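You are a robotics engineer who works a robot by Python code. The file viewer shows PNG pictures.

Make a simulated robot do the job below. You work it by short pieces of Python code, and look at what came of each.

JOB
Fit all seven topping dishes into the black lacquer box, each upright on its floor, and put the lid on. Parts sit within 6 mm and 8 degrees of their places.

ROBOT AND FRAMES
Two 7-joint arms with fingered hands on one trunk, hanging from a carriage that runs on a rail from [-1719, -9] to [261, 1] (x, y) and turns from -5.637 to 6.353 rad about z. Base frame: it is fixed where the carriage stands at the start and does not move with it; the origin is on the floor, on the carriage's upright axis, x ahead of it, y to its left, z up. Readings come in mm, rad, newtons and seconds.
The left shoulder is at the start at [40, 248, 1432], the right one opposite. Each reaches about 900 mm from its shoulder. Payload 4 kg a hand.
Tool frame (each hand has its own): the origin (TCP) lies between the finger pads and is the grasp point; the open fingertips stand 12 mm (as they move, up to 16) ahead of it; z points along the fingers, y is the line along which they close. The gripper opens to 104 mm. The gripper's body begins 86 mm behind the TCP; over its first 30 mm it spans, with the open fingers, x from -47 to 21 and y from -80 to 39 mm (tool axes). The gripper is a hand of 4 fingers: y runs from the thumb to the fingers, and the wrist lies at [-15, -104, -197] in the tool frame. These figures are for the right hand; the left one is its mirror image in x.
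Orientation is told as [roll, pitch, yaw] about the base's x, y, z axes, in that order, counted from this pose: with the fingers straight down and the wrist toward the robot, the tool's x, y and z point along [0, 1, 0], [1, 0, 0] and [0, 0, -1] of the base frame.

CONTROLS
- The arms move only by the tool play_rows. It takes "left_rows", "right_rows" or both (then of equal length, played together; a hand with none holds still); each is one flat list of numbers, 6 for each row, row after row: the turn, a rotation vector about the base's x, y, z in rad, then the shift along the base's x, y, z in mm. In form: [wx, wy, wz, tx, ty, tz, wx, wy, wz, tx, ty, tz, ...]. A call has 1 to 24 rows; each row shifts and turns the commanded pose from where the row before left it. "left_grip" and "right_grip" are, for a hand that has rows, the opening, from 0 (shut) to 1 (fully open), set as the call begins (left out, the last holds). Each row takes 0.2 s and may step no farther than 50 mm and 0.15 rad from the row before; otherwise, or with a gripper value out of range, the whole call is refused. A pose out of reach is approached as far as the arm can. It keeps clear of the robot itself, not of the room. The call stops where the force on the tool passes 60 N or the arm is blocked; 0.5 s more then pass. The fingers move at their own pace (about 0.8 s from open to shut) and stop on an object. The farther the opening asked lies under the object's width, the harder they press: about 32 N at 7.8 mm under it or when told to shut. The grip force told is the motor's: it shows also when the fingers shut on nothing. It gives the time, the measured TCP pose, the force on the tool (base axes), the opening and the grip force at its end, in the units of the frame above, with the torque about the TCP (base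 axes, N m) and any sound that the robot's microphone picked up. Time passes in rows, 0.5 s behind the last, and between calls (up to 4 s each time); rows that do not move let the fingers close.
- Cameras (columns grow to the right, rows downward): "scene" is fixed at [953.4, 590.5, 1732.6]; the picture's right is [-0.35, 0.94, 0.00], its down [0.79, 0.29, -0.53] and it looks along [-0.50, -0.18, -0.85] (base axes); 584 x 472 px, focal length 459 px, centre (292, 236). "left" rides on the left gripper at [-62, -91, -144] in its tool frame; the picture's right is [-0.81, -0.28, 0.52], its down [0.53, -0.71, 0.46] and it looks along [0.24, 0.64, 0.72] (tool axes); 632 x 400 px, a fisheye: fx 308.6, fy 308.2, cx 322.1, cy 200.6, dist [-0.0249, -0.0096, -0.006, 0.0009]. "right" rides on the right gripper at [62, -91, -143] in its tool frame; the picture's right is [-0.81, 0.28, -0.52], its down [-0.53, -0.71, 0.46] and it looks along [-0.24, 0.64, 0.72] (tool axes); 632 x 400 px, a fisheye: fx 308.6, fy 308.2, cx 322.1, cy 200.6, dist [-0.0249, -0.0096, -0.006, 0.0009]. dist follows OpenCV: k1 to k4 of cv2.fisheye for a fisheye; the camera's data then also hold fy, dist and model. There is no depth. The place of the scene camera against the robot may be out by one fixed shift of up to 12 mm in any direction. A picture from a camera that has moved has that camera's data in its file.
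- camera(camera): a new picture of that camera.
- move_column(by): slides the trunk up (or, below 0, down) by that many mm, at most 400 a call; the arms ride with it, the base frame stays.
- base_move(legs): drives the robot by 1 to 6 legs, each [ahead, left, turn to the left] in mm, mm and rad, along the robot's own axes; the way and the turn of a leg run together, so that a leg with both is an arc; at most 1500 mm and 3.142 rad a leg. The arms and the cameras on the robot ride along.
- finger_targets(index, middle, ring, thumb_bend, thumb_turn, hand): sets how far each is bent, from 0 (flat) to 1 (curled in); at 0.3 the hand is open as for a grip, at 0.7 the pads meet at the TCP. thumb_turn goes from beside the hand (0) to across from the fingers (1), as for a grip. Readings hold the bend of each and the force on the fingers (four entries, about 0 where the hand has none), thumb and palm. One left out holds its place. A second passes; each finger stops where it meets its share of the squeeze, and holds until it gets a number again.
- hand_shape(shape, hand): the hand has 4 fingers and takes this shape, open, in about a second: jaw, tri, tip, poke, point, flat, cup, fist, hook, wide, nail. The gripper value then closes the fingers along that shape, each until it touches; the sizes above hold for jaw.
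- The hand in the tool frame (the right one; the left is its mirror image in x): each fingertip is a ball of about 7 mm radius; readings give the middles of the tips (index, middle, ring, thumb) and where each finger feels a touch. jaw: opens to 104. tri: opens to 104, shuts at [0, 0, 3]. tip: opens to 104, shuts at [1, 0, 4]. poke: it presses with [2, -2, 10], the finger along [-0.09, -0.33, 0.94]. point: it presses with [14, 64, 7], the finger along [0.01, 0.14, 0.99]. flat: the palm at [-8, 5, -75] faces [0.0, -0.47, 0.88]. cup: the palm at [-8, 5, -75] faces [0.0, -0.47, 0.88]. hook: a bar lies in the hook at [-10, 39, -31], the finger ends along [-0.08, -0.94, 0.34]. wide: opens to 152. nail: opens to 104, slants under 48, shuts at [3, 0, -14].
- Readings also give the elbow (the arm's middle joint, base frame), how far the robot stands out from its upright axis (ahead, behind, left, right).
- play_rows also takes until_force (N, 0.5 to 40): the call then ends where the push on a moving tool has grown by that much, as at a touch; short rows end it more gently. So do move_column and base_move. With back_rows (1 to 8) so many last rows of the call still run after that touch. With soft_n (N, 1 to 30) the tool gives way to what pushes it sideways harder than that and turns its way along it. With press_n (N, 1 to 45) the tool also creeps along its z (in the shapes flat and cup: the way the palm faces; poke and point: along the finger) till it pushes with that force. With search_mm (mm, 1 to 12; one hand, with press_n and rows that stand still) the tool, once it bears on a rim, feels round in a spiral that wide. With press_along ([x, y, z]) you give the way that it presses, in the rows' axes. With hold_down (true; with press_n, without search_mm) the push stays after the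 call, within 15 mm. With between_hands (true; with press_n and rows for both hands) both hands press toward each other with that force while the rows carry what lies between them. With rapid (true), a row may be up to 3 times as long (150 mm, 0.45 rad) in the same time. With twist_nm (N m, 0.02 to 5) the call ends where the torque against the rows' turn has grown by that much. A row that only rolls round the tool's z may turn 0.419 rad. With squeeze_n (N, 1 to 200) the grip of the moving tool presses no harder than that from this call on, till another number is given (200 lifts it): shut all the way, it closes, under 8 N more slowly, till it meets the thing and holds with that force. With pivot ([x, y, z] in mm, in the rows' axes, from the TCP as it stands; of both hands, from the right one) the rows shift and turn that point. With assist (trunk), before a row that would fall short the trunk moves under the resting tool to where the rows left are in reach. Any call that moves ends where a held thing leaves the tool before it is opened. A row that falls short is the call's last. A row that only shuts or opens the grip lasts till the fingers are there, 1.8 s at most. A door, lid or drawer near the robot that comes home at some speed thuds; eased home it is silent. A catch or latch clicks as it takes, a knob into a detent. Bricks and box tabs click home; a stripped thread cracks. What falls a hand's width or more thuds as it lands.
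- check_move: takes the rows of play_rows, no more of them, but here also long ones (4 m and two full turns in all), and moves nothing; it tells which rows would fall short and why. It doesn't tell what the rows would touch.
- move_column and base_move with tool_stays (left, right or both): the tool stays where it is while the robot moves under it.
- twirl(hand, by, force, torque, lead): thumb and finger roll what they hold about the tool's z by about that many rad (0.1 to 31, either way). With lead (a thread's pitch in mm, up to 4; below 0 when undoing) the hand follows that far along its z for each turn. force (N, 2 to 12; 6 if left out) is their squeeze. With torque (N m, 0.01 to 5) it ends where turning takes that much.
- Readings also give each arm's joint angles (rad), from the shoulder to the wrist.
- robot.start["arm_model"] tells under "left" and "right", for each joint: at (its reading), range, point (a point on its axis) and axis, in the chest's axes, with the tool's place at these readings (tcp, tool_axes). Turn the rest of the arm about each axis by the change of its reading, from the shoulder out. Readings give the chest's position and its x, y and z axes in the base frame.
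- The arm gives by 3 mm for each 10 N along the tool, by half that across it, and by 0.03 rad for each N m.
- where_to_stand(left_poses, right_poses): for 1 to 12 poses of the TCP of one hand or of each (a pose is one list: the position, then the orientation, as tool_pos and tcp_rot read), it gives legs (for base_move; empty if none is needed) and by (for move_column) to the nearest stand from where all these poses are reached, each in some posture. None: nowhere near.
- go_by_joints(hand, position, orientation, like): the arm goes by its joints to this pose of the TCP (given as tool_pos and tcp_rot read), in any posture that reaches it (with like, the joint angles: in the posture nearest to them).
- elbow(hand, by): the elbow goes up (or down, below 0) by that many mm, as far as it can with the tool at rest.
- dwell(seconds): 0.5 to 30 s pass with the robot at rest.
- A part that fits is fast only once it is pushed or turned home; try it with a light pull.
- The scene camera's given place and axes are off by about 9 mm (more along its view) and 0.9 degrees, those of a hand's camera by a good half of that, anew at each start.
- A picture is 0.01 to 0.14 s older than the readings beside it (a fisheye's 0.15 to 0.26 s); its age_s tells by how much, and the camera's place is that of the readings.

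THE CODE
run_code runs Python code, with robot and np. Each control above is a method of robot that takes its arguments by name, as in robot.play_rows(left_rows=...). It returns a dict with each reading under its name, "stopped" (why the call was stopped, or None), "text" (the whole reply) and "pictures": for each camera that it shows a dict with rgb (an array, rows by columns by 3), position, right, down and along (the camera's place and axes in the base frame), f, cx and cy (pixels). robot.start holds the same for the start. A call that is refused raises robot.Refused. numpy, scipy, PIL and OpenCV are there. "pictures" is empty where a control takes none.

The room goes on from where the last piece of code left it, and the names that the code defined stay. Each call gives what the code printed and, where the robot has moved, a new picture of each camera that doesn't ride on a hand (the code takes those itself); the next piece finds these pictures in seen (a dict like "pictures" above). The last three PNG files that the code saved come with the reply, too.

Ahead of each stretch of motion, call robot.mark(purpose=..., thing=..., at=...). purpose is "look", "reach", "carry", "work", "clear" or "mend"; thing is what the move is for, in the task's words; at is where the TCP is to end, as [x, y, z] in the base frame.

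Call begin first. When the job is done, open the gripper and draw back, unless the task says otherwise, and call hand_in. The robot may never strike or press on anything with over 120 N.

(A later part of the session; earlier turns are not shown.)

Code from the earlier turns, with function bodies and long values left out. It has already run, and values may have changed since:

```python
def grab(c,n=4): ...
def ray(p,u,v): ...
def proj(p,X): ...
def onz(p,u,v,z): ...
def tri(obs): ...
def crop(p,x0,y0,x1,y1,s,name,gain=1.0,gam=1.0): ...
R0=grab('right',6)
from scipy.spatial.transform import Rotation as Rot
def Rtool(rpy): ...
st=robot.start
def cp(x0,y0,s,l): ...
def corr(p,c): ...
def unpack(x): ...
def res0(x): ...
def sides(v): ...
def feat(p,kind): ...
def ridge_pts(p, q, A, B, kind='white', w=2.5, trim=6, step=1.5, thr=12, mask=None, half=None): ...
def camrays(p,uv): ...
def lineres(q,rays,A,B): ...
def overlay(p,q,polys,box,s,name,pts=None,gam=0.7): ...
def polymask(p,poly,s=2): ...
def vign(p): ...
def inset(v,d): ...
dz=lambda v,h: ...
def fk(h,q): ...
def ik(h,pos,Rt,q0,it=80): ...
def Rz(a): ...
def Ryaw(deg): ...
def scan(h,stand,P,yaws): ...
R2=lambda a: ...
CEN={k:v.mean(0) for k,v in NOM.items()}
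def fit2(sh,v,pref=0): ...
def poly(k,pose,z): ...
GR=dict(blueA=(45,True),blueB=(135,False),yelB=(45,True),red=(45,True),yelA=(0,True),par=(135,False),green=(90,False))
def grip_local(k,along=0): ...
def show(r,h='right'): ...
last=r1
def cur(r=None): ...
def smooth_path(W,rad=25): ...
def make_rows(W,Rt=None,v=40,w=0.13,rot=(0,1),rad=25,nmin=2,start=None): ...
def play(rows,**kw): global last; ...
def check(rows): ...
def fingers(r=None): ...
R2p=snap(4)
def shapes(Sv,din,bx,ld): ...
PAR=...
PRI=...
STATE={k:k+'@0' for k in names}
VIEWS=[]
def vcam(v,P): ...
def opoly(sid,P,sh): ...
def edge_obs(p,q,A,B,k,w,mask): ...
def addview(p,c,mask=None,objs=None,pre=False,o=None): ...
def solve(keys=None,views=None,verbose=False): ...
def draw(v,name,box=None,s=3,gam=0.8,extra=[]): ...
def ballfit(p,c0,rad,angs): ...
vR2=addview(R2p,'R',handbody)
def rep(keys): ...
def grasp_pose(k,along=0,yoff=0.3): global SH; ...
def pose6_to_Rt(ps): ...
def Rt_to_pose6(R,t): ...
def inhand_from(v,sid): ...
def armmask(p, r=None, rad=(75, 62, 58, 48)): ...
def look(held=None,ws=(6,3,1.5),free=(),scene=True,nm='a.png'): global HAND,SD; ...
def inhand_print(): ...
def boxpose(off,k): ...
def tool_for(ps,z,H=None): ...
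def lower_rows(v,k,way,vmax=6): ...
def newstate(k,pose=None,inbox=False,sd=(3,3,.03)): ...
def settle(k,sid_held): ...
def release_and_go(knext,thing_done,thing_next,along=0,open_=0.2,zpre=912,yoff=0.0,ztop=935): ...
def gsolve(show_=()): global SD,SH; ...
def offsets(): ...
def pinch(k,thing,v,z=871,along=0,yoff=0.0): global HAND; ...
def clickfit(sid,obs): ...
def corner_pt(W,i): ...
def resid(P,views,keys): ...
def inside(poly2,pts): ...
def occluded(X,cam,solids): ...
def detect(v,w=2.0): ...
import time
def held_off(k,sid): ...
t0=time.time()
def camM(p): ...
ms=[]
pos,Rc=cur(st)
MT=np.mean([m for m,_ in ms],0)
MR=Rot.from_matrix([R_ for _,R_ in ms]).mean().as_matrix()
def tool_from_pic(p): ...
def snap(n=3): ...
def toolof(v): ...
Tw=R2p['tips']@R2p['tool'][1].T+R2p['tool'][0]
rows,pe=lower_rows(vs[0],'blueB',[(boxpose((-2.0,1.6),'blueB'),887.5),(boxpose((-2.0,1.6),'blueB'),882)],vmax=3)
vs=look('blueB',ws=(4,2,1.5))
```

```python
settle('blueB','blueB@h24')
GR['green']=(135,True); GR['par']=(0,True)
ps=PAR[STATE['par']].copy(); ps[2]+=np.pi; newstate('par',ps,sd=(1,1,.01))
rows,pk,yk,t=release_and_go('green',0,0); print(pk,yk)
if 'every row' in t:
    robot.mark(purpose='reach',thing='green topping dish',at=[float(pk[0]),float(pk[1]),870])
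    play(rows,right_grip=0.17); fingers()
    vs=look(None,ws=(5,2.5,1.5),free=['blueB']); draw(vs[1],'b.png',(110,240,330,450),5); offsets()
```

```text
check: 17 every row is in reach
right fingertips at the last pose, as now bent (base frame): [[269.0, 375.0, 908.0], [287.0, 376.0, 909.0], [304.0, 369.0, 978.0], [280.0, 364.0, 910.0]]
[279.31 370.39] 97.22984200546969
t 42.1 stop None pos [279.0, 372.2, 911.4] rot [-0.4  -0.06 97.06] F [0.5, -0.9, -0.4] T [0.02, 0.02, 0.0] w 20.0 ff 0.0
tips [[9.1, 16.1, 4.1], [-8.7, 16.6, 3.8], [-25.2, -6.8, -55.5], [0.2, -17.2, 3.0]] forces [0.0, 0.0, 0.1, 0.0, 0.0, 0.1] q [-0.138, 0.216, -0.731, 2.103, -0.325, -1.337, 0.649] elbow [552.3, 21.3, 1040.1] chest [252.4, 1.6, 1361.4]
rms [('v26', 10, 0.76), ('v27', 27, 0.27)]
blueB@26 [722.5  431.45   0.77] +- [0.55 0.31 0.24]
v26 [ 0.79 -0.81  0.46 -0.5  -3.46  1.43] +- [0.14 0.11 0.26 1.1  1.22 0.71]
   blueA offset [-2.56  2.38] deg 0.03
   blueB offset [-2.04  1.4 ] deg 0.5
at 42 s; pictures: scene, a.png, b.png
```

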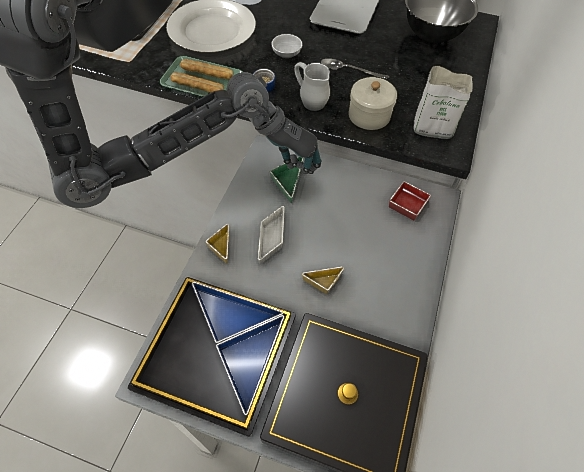

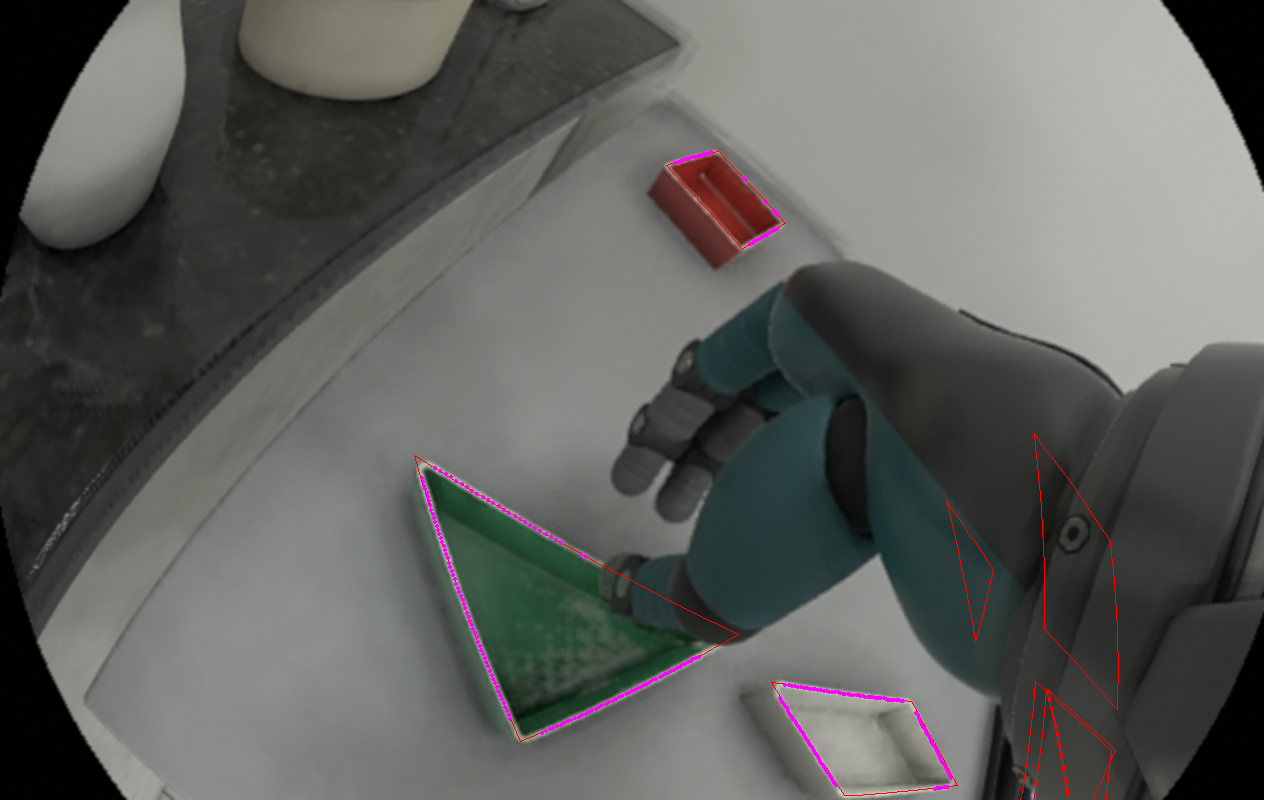

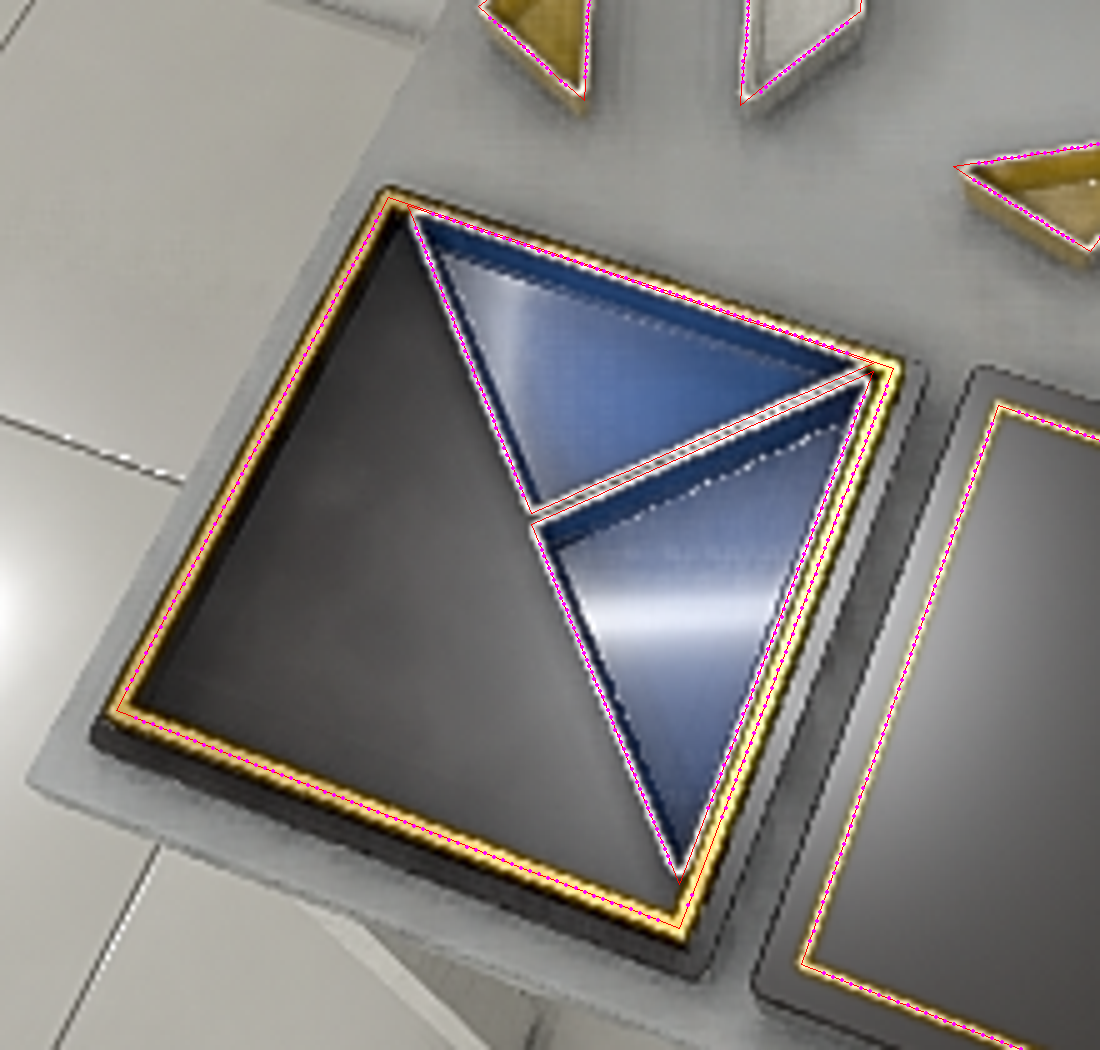

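```python
def carry(k,thing,off,zend=920,ztop=936):
    p0,Rc=cur(); pt,Rt=tool_for(boxpose(off,k),zend)
    rows=make_rows([np.r_[p0[:2],ztop],np.r_[pt[:2],ztop+4],pt],Rt,rot=(.08,.95),rad=34,v=40,w=.13)
    t=check(rows)
    if 'every row' not in t: return False
    robot.mark(purpose='carry',thing=thing,at=[float(pt[0]),float(pt[1]),880])
    play(rows); fingers(); return True
def gripped():
    f=last['right_finger forces']; return f[4]>18 and min(f[:2])>4
vg=pinch('green','green topping dish',vs[0],z=870)
if gripped() and carry('green','green topping dish',(-3,3)):
    vs=look('green',ws=(8,4,2,1.5)); held_off('green',vs[0]['objs'][-1]); draw(vs[0],'a.png',s=3); draw(vs[1],'b.png',(90,240,310,450),5)
```

```text
t 43.2 stop None pos [277.5, 371.3, 870.2] rot [ 0.29  0.06 97.17] F [-0.5, -0.5, 0.1] T [0.0, 0.02, 0.01] w 20.0 ff 0.0
at grasp [278.05 368.94 871.5 ] wanted [279.31 370.39] 870
t 45.0 stop None pos [277.7, 371.2, 870.0] rot [ 0.29  0.06 97.17] F [0.9, 0.3, -0.6] T [0.01, -0.01, -0.02] w 0.0 ff 31.9
tips [[8.5, 5.1, 2.8], [-8.6, 4.6, 3.1], [-24.4, -6.0, -60.2], [-0.1, -7.4, 1.5]] forces [14.0, 14.1, 0.0, 0.1, 28.1, 0.1] q [-0.159, 0.223, -0.73, 2.004, -0.337, -1.222, 0.689] elbow [551.1, 16.4, 1041.1] chest [252.5, 1.6, 1361.4]
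in hand: centroid [ -1.46 -21.35  -4.37] up axis in tool (deg about x,y) [ 0.23 -0.08] x axis angle -135.11
check: 16 every row is in reach
right fingertips at the last pose, as now bent (base frame): [[767.0, 303.0, 913.0], [780.0, 316.0, 913.0], [799.0, 319.0, 978.0], [782.0, 301.0, 914.0]]
t 48.8 stop None pos [776.4, 303.5, 916.8] rot [  0.     0.23 135.1 ] F [0.3, 0.0, -0.7] T [0.01, -0.01, 0.02] w 0.0 ff 31.9
tips [[7.9, 4.9, 2.6], [-8.9, 3.3, 2.9], [-25.0, -4.2, -65.1], [-0.1, -7.4, 1.5]] forces [14.0, 13.9, 0.0, 0.1, 27.8, 0.0] q [-0.813, 0.845, 0.609, 1.756, 1.651, -1.077, -1.248] elbow [757.2, -82.8, 1206.1] chest [252.5, 1.5, 1362.0]
rms [('v29', 16, 0.7), ('v30', 27, 0.37)]
green@h29 [793.1  288.11  -2.89 921.94   1.19   0.59] +- [0.24 0.32 0.24 0.46 0.85 0.72]
v29 [ 1.58  0.37  0.24  1.46  3.62 -1.36] +- [0.16 0.14 0.24 1.03 0.95 0.63]
in hand: centroid [ -1.41 -22.46  -4.8 ] up axis in tool (deg about x,y) [ 0.62 -1.19] x axis angle -132.01
held offset [-2.09 -2.29] deg -3.15 z 921.9 tilt [1.19 0.59]
at 49 s; pictures: scene, a.png, b.png
```

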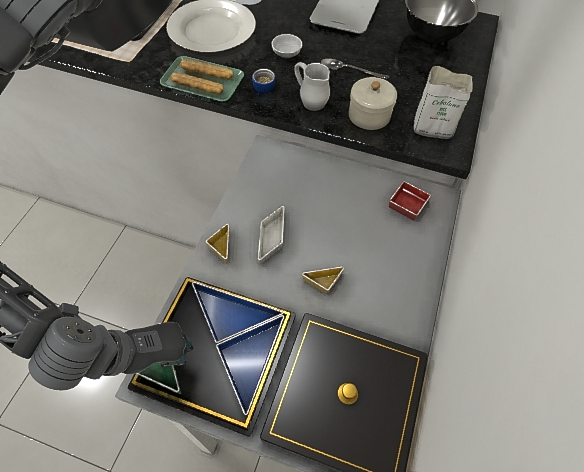

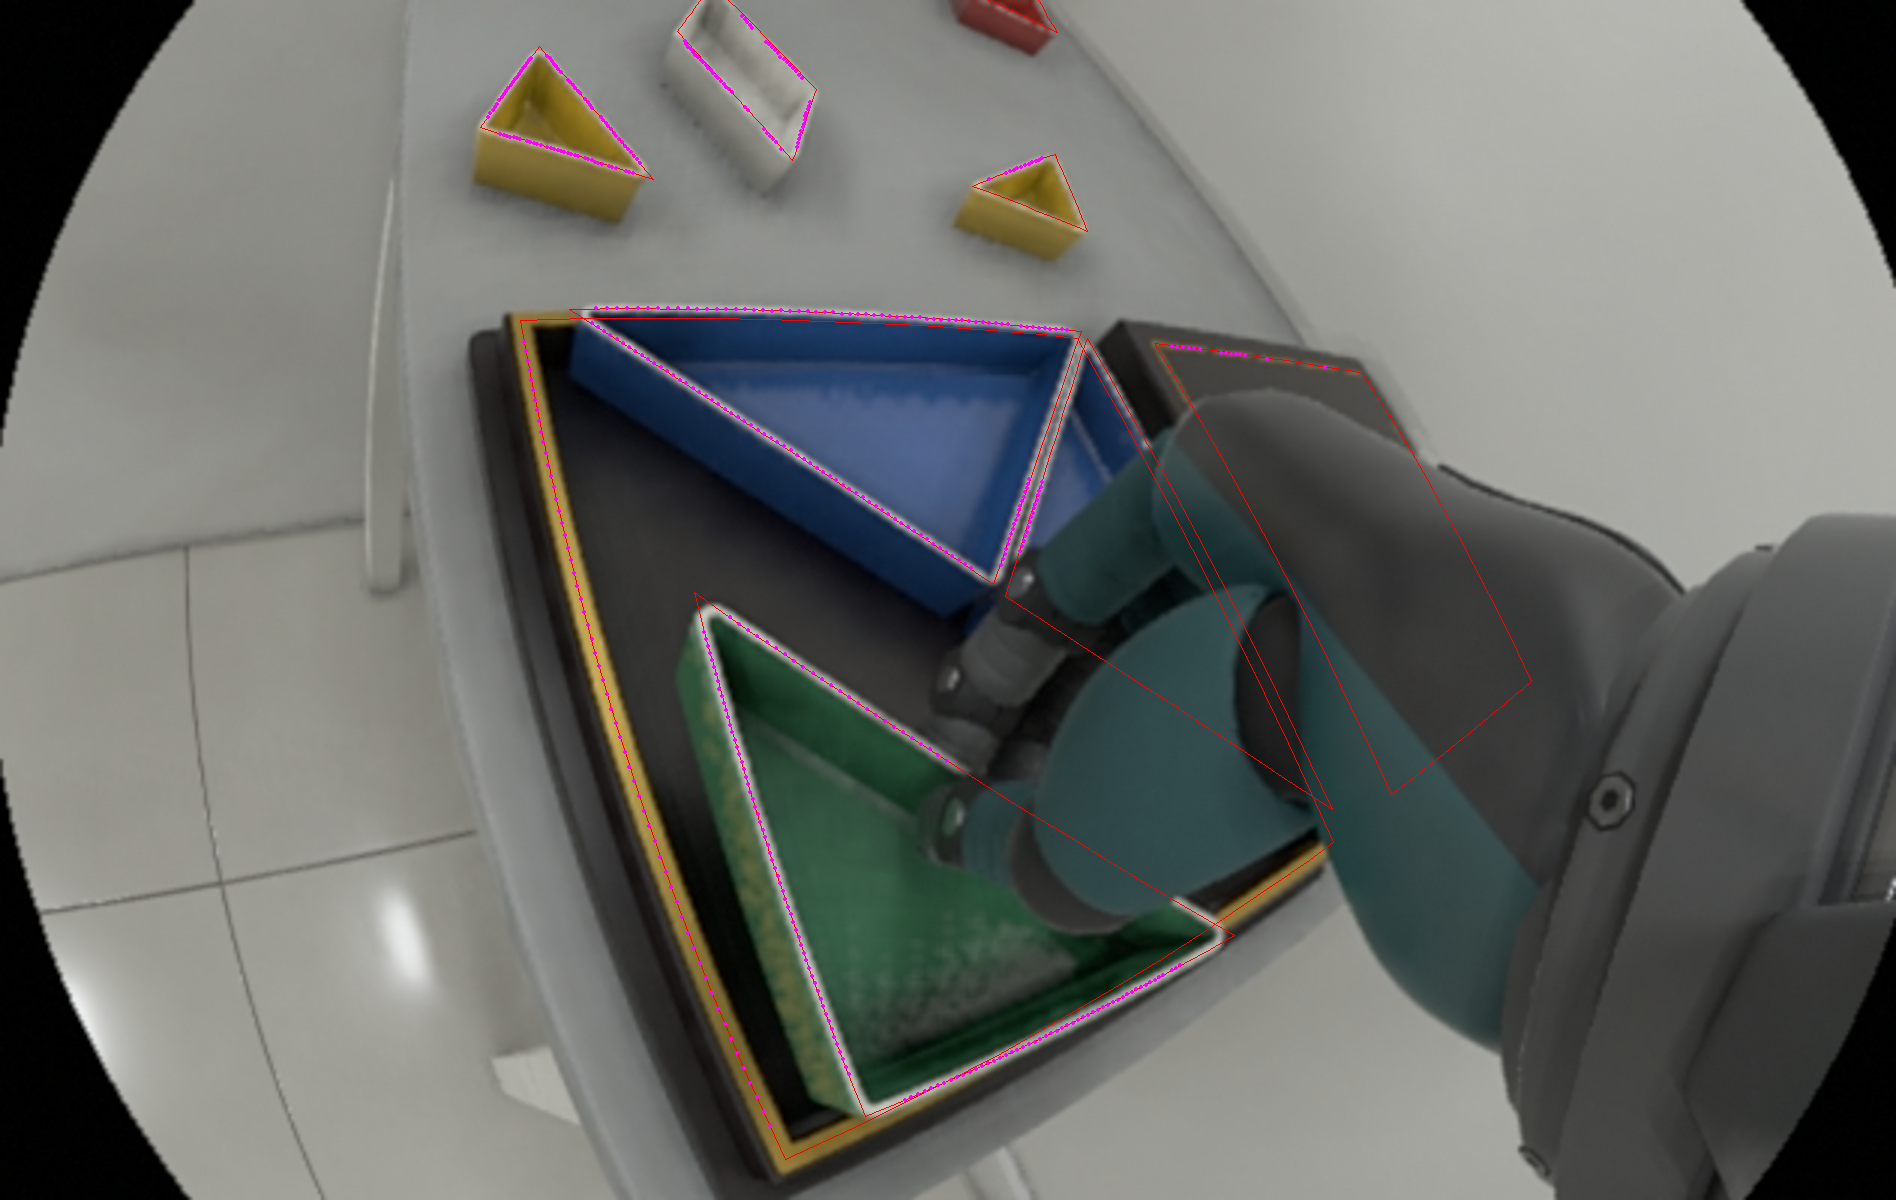

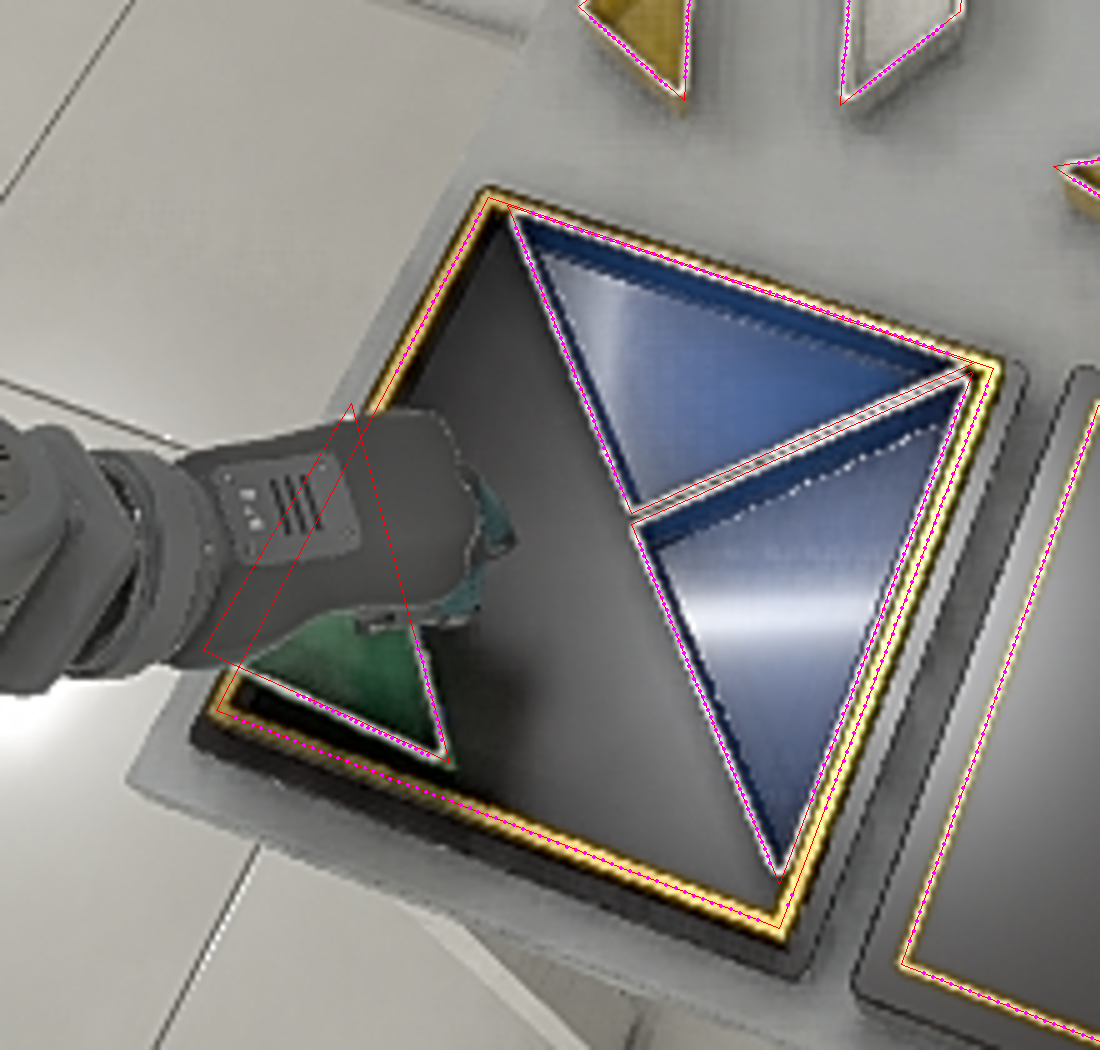

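```python
def lower(k,thing,off,final):
    global vs
    rows,pe=lower_rows(vs[0],k,[(boxpose(off,k),911),(boxpose(off,k),890.5)])
    pf,_=tool_for(boxpose(final,k),885.5)
    robot.mark(purpose='carry',thing=thing,at=[float(a) for a in pf])
    play(rows,until_force=3); fingers()
    stopped=last['stopped']
    vs=look(k,ws=(5,2.5,1.5)); held_off(k,vs[0]['objs'][-1]); draw(vs[0],'a.png',s=3)
    return not stopped and PAR[vs[0]['objs'][-1]][3]<895
def setdown(k,final):
    global vs
    rows,pe=lower_rows(vs[0],k,[(boxpose(final,k),887.3),(boxpose(final,k),882)],vmax=3)
    play(rows,until_force=3); fingers()
    vs=look(k,ws=(4,2,1.5)); held_off(k,vs[0]['objs'][-1]); draw(vs[0],'b.png',s=3)
if lower('green','green topping dish',(-2.5,2.5),(1.3,-1.3)): setdown('green',(1.3,-1.3))
```

```text
t 50.8 stop None pos [775.1, 309.3, 884.0] rot [  0.52   1.03 137.97] F [-0.6, 0.2, -1.0] T [0.03, 0.04, 0.0] w 0.0 ff 32.2
tips [[7.9, 4.9, 2.6], [-8.9, 3.3, 2.9], [-25.0, -4.2, -65.1], [-0.1, -7.4, 1.5]] forces [14.0, 13.9, 0.0, 0.1, 27.8, 0.0] q [-0.723, 0.869, 0.485, 1.658, 1.648, -1.065, -1.321] elbow [759.3, -62.8, 1195.9] chest [252.5, 1.6, 1362.0]
rms [('v31', 17, 0.5), ('v32', 27, 0.29)]
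green@h31 [793.17 294.46  -0.55 889.23   0.72   0.3 ] +- [0.2  0.33 0.24 0.46 0.88 0.76]
v31 [-0.33 -0.23 -0.42 -0.2   0.49 -0.2 ] +- [0.09 0.11 0.18 0.89 0.92 0.61]
in hand: centroid [ -1.3  -22.46  -4.65] up axis in tool (deg about x,y) [ 0.83 -1.77] x axis angle -131.58
held offset [-2.    4.06] deg -0.81 z 889.2 tilt [0.72 0.3 ]
t 52.6 stop stopped in row 6 (right hand): the force on the tool changed by as much as was asked; the commanded pose now lies on the row's line, as far along as the tool got pos [778.9, 302.6, 880.6] rot [  1.03   1.95 138.94] F [0.9, -1.4, 0.8] T [0.0, 0.05, -0.04] w 0.0 ff 32.0
tips [[7.8, 5.2, 5.0], [-8.9, 3.3, 2.9], [-25.0, -4.2, -65.1], [-0.1, -7.4, 1.5]] forces [13.8, 14.2, 0.1, 0.0, 27.9, 0.0] q [-0.721, 0.876, 0.48, 1.642, 1.649, -1.08, -1.339] elbow [759.2, -62.5, 1196.1] chest [252.6, 1.6, 1362.0]
rms [('v33', 16, 0.61), ('v34', 27, 0.28)]
green@h33 [797.38 289.33   0.07 885.86  -0.54  -0.57] +- [0.2  0.33 0.27 0.48 0.88 0.8 ]
v33 [ 0.4  -0.79  0.05 -0.07 -0.88  0.72] +- [0.11 0.12 0.19 0.96 0.95 0.69]
in hand: centroid [ -1.16 -22.38  -5.02] up axis in tool (deg about x,y) [ 1.   -1.13] x axis angle -131.12
held offset [ 2.19 -1.09] deg -0.19 z 885.9 tilt [-0.54 -0.57]
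at 53 s; pictures: scene, a.png, b.png
```

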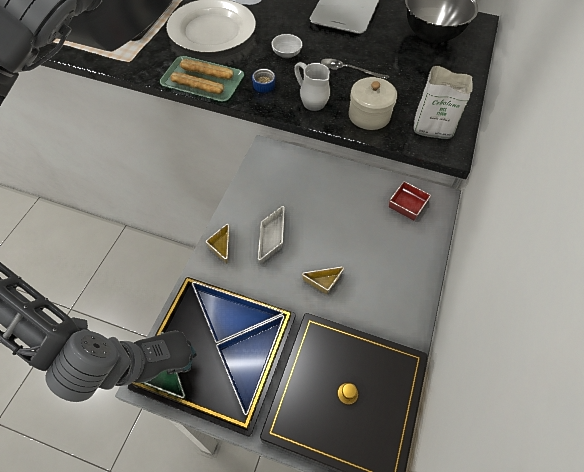

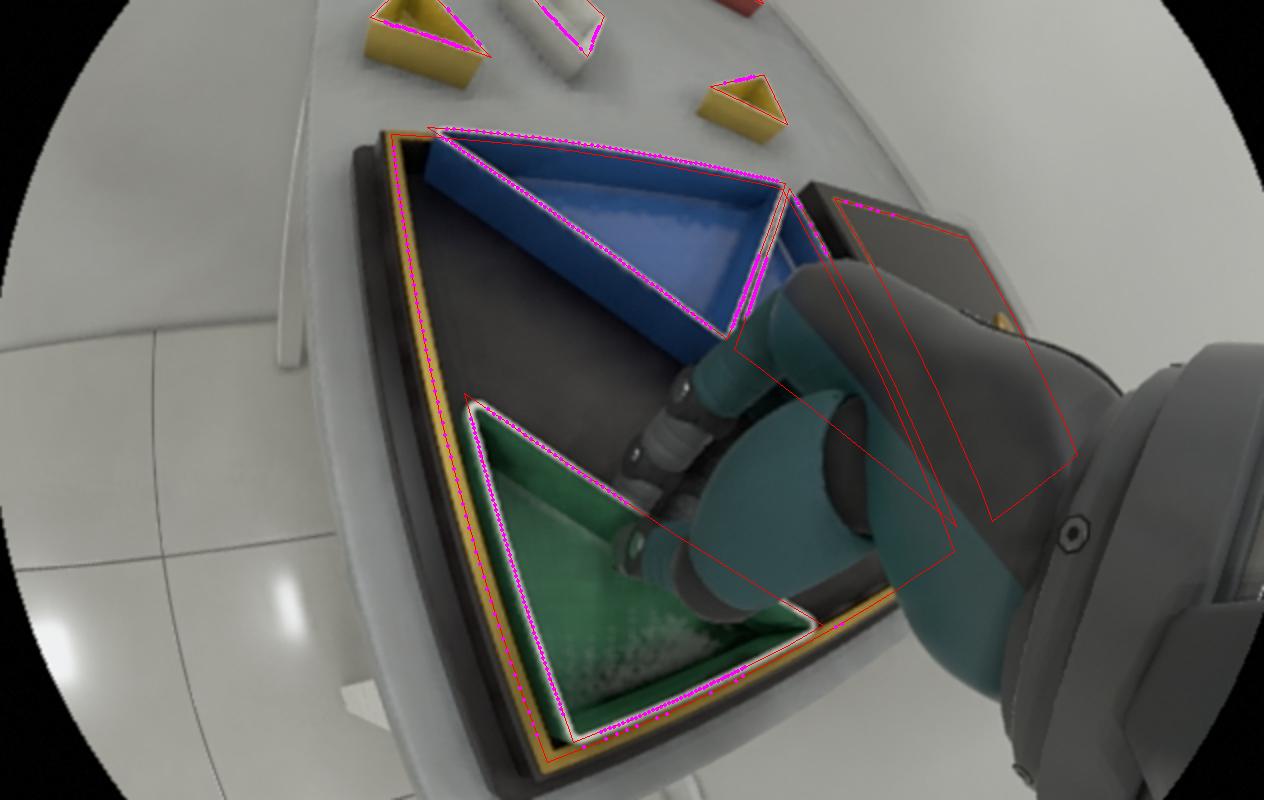

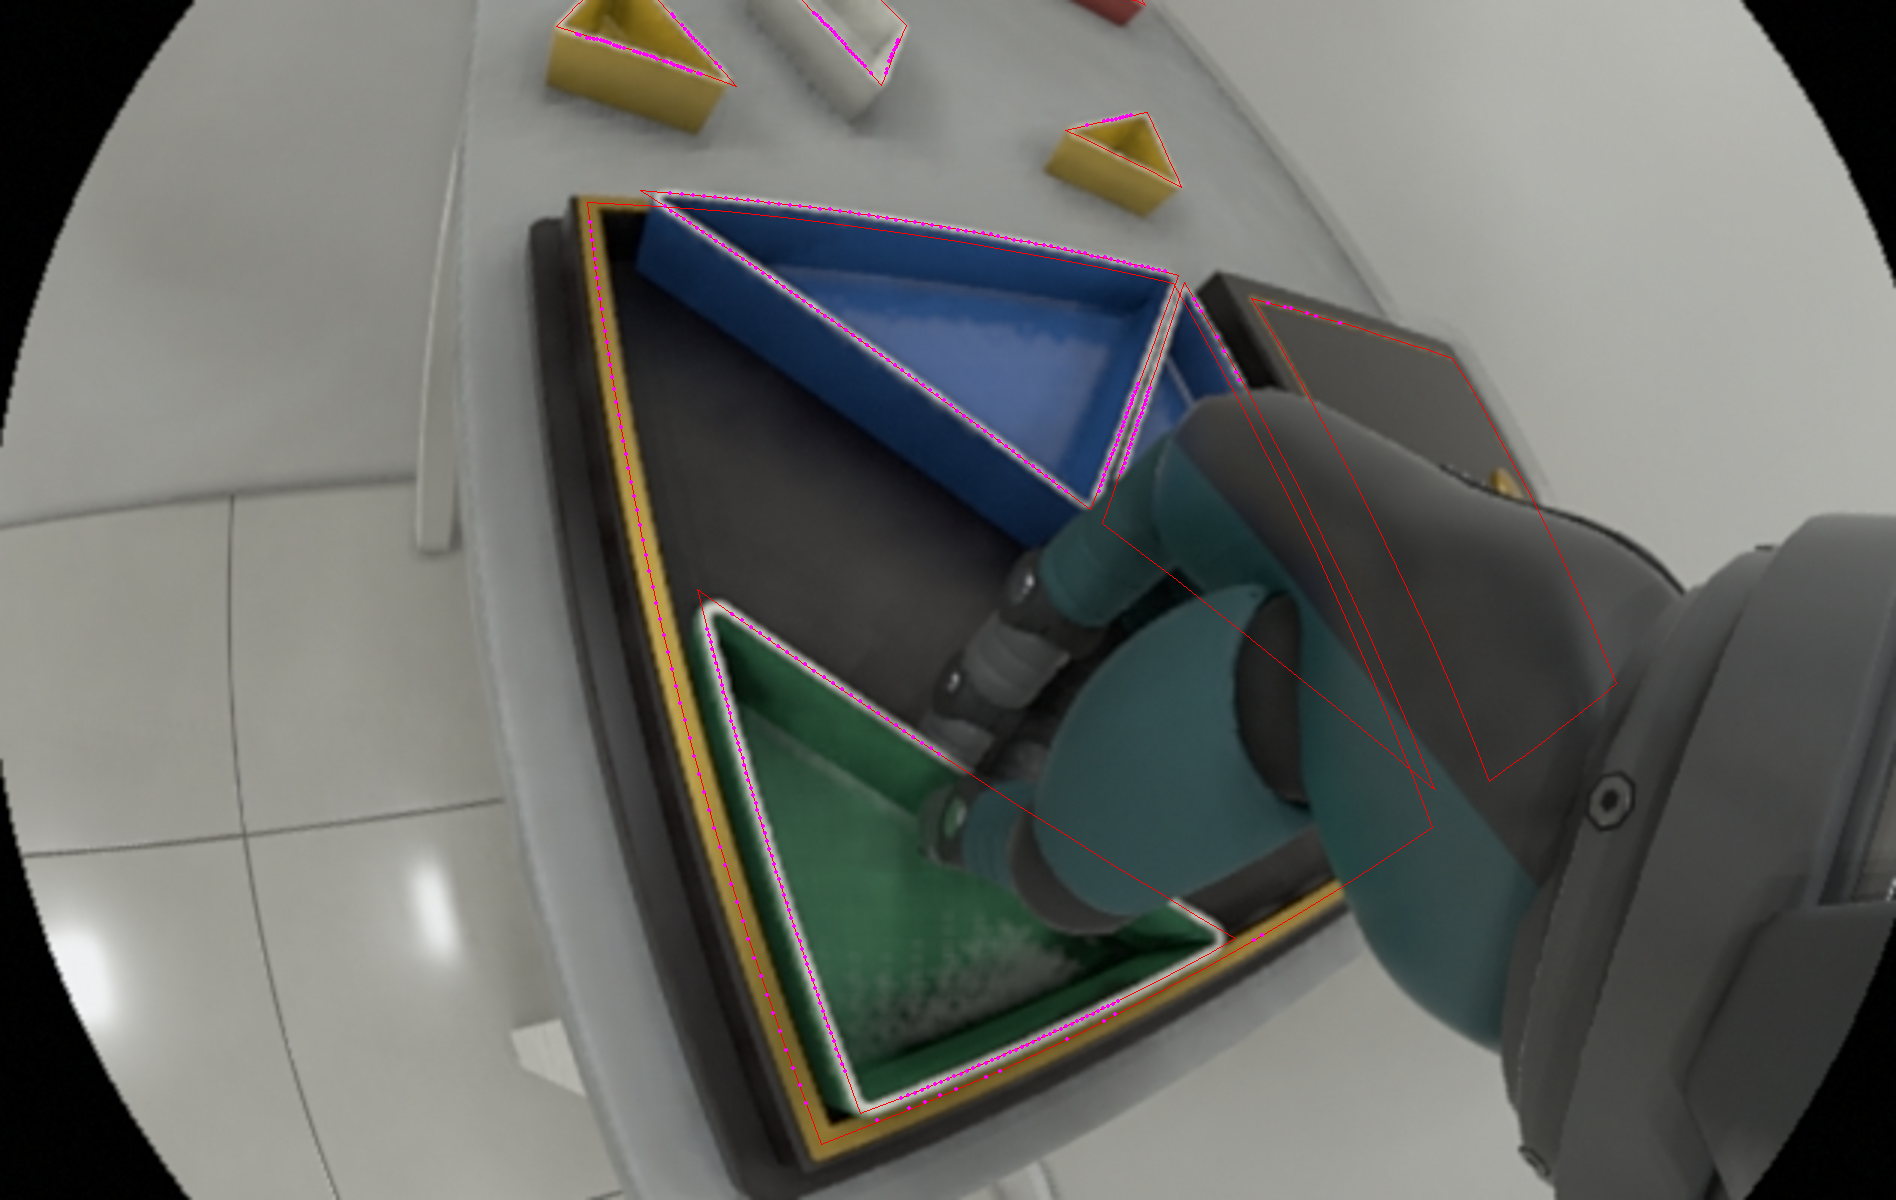

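```python
settle('green',vs[0]['objs'][-1])
def go_rows(pk,yk,zpre=912,ztop=935,w=.147,Rt=None):
    p0,Rc=cur(); first=np.array([[0,0,0,0,0,0],[0,0,0,0,0,6],[0,0,0,0,0,13.]])
    rest=make_rows([np.r_[p0[:2],ztop],np.r_[pk,ztop+5],np.r_[pk,zpre]],Ryaw(yk) if Rt is None else Rt,rot=(.0,1),rad=32,v=45,w=w,start=(p0+[0,0,19],Rc))
    return np.r_[first,rest]
pk,yk=grasp_pose('yelB',0,0); rows=go_rows(pk,yk); print(pk,yk,len(rows)); t=check(rows)
if 'every row' in t and len(rows)<=24:
    robot.mark(purpose='reach',thing='small yellow topping dish',at=[float(pk[0]),float(pk[1]),870])
    play(rows,right_grip=0.14); fingers()
    vs=look(None,ws=(5,2.5,1.5),free=['green']); draw(vs[1],'b.png',(110,240,330,450),5); offsets()
```

```text
[533.81 504.4 ] -14.905902999653009 23
check: 23 every row is in reach
right fingertips at the last pose, as now bent (base frame): [[541.0, 512.0, 907.0], [535.0, 496.0, 908.0], [524.0, 482.0, 976.0], [527.0, 507.0, 909.0]]
t 58.4 stop None pos [535.3, 506.1, 910.0] rot [ -0.29   0.   -14.95] F [-0.5, 0.3, 0.2] T [0.01, 0.01, -0.01] w 15.6 ff 0.0
tips [[8.8, 13.5, 4.7], [-8.6, 13.8, 2.9], [-25.1, -6.9, -56.4], [-0.3, -15.6, 3.1]] forces [0.0, 0.0, 0.0, 0.1, 0.0, 0.0] q [0.318, -0.016, -0.159, 1.47, -0.609, -2.005, 1.789] elbow [487.7, 170.8, 1064.1] chest [252.5, 1.6, 1361.6]
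rms [('v35', 13, 0.62), ('v36', 25, 0.29)]
green@35 [797.44 289.16   0.18] +- [0.35 0.56 0.37]
v35 [-1.07 -0.64  0.21 -1.64  0.67 -0.86] +- [0.12 0.14 0.18 0.8  0.75 0.67]
   green offset [ 2.25 -1.25] deg -0.09
   blueA offset [-2.56  2.38] deg 0.03
   blueB offset [-2.04  1.4 ] deg 0.5
at 58 s; pictures: scene, a.png, b.png
```

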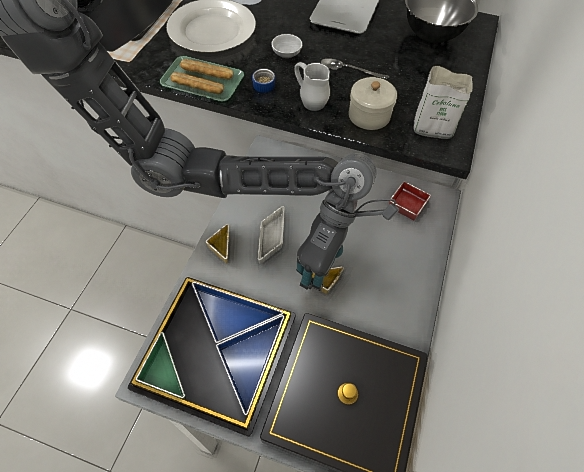

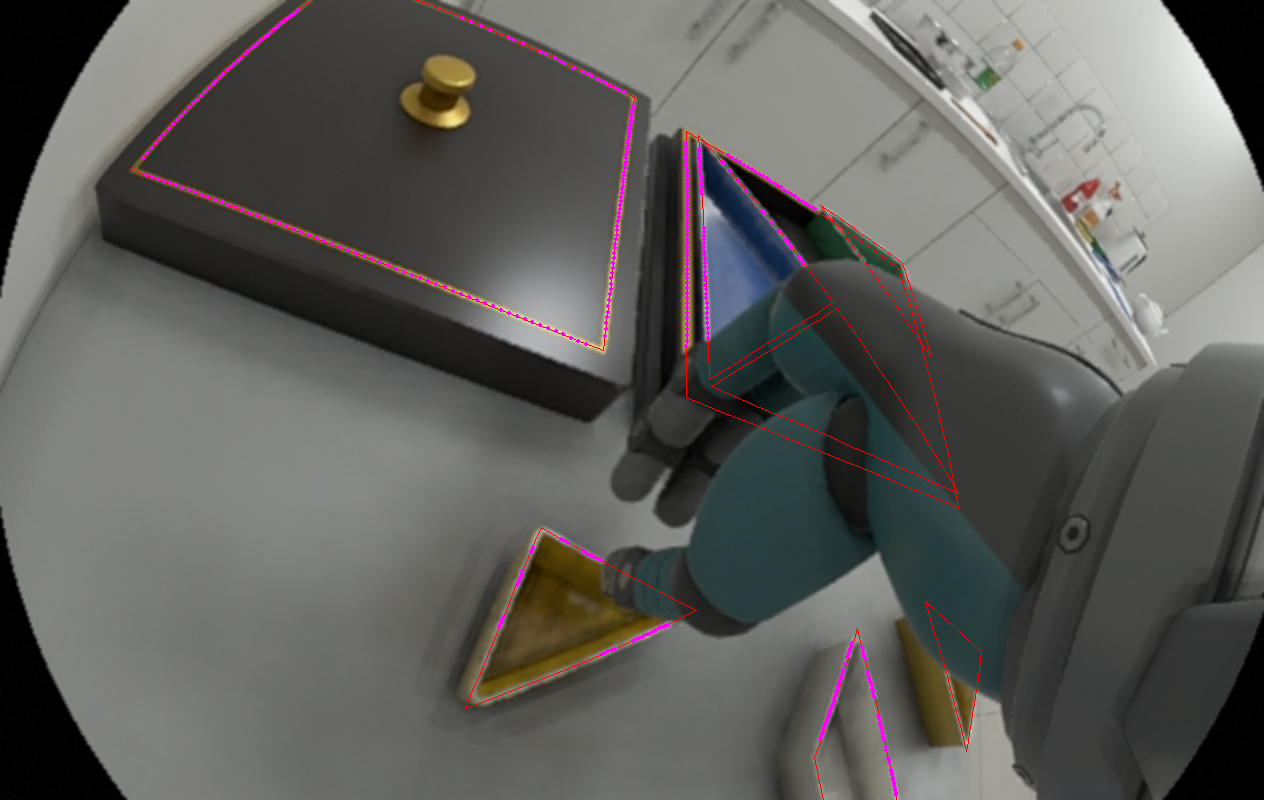

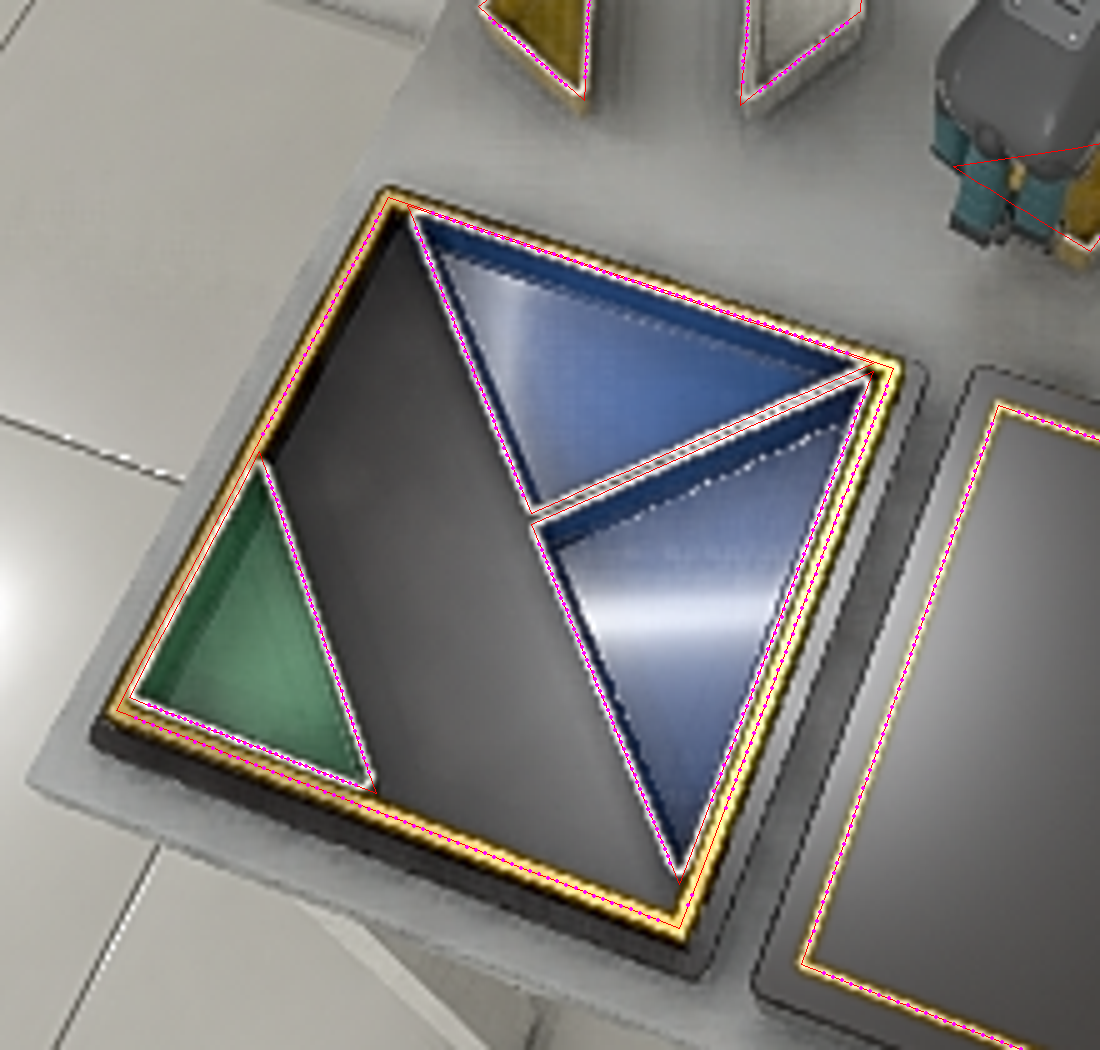

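```python
vg=pinch('yelB','small yellow topping dish',vs[0],z=870); draw(vg,'c.png',(200,150,450,400),4)
if gripped() and carry('yelB','small yellow topping dish',(1,2),zend=918,ztop=928):
    vs=look('yelB',ws=(8,4,2,1.5)); held_off('yelB',vs[0]['objs'][-1]); draw(vs[0],'a.png',s=3); draw(vs[1],'b.png',(90,240,310,450),5)
```

```text
t 59.5 stop None pos [533.1, 504.1, 870.2] rot [  0.     0.34 -14.95] F [1.0, 0.7, 0.0] T [0.01, -0.03, 0.01] w 15.6 ff 0.1
at grasp [533.29 505.18 871.18] wanted [533.81 504.4 ] 870
t 60.8 stop None pos [533.8, 503.7, 869.6] rot [  0.     0.4  -14.95] F [0.6, 0.0, 0.2] T [0.03, -0.01, -0.01] w 0.0 ff 32.5
tips [[9.0, 7.1, 4.1], [-7.4, 6.7, 2.3], [-25.0, -6.4, -58.3], [0.1, -5.2, 2.0]] forces [14.6, 15.0, 0.0, 0.1, 29.4, 0.0] q [0.297, -0.028, -0.147, 1.381, -0.6, -1.904, 1.85] elbow [483.7, 169.8, 1061.2] chest [252.6, 1.6, 1361.6]
in hand: centroid [ -0.63 -21.93  -4.62] up axis in tool (deg about x,y) [-0.06 -0.23] x axis angle 135.01
check: 11 every row is in reach
right fingertips at the last pose, as now bent (base frame): [[687.0, 302.0, 910.0], [699.0, 290.0, 911.0], [702.0, 268.0, 973.0], [685.0, 287.0, 912.0]]
t 63.5 stop None pos [689.8, 290.3, 912.7] rot [ 0.06 -0.34 45.26] F [0.2, 0.6, 0.4] T [0.01, -0.03, -0.01] w 0.0 ff 32.3
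tips [[9.1, 6.6, 3.9], [-7.4, 6.7, 2.3], [-24.4, -3.5, -65.9], [0.7, -5.5, 2.3]] forces [14.5, 14.3, 0.0, 0.0, 28.9, 0.1] q [-0.85, 0.527, 0.29, 2.334, -0.007, -1.164, 1.096] elbow [672.1, -141.3, 1157.4] chest [252.4, 1.5, 1361.6]
rms [('v38', 18, 0.6), ('v39', 23, 0.31)]
yelB@h38 [676.3  275.26   1.64 917.97   0.81   1.04] +- [1.54 0.39 0.65 3.64 2.75 4.88]
v38 [ 1.36 -0.43  1.1   1.42 -2.67 -0.68] +- [0.08 0.09 0.16 0.91 0.91 0.42]
in hand: centroid [ -0.95 -19.71  -3.95] up axis in tool (deg about x,y) [-1.19  0.47] x axis angle 133.66
held offset [3.52 2.9 ] deg 1.37 z 918.0 tilt [0.81 1.04]
at 64 s; pictures: scene, c.png, a.png, b.png
```

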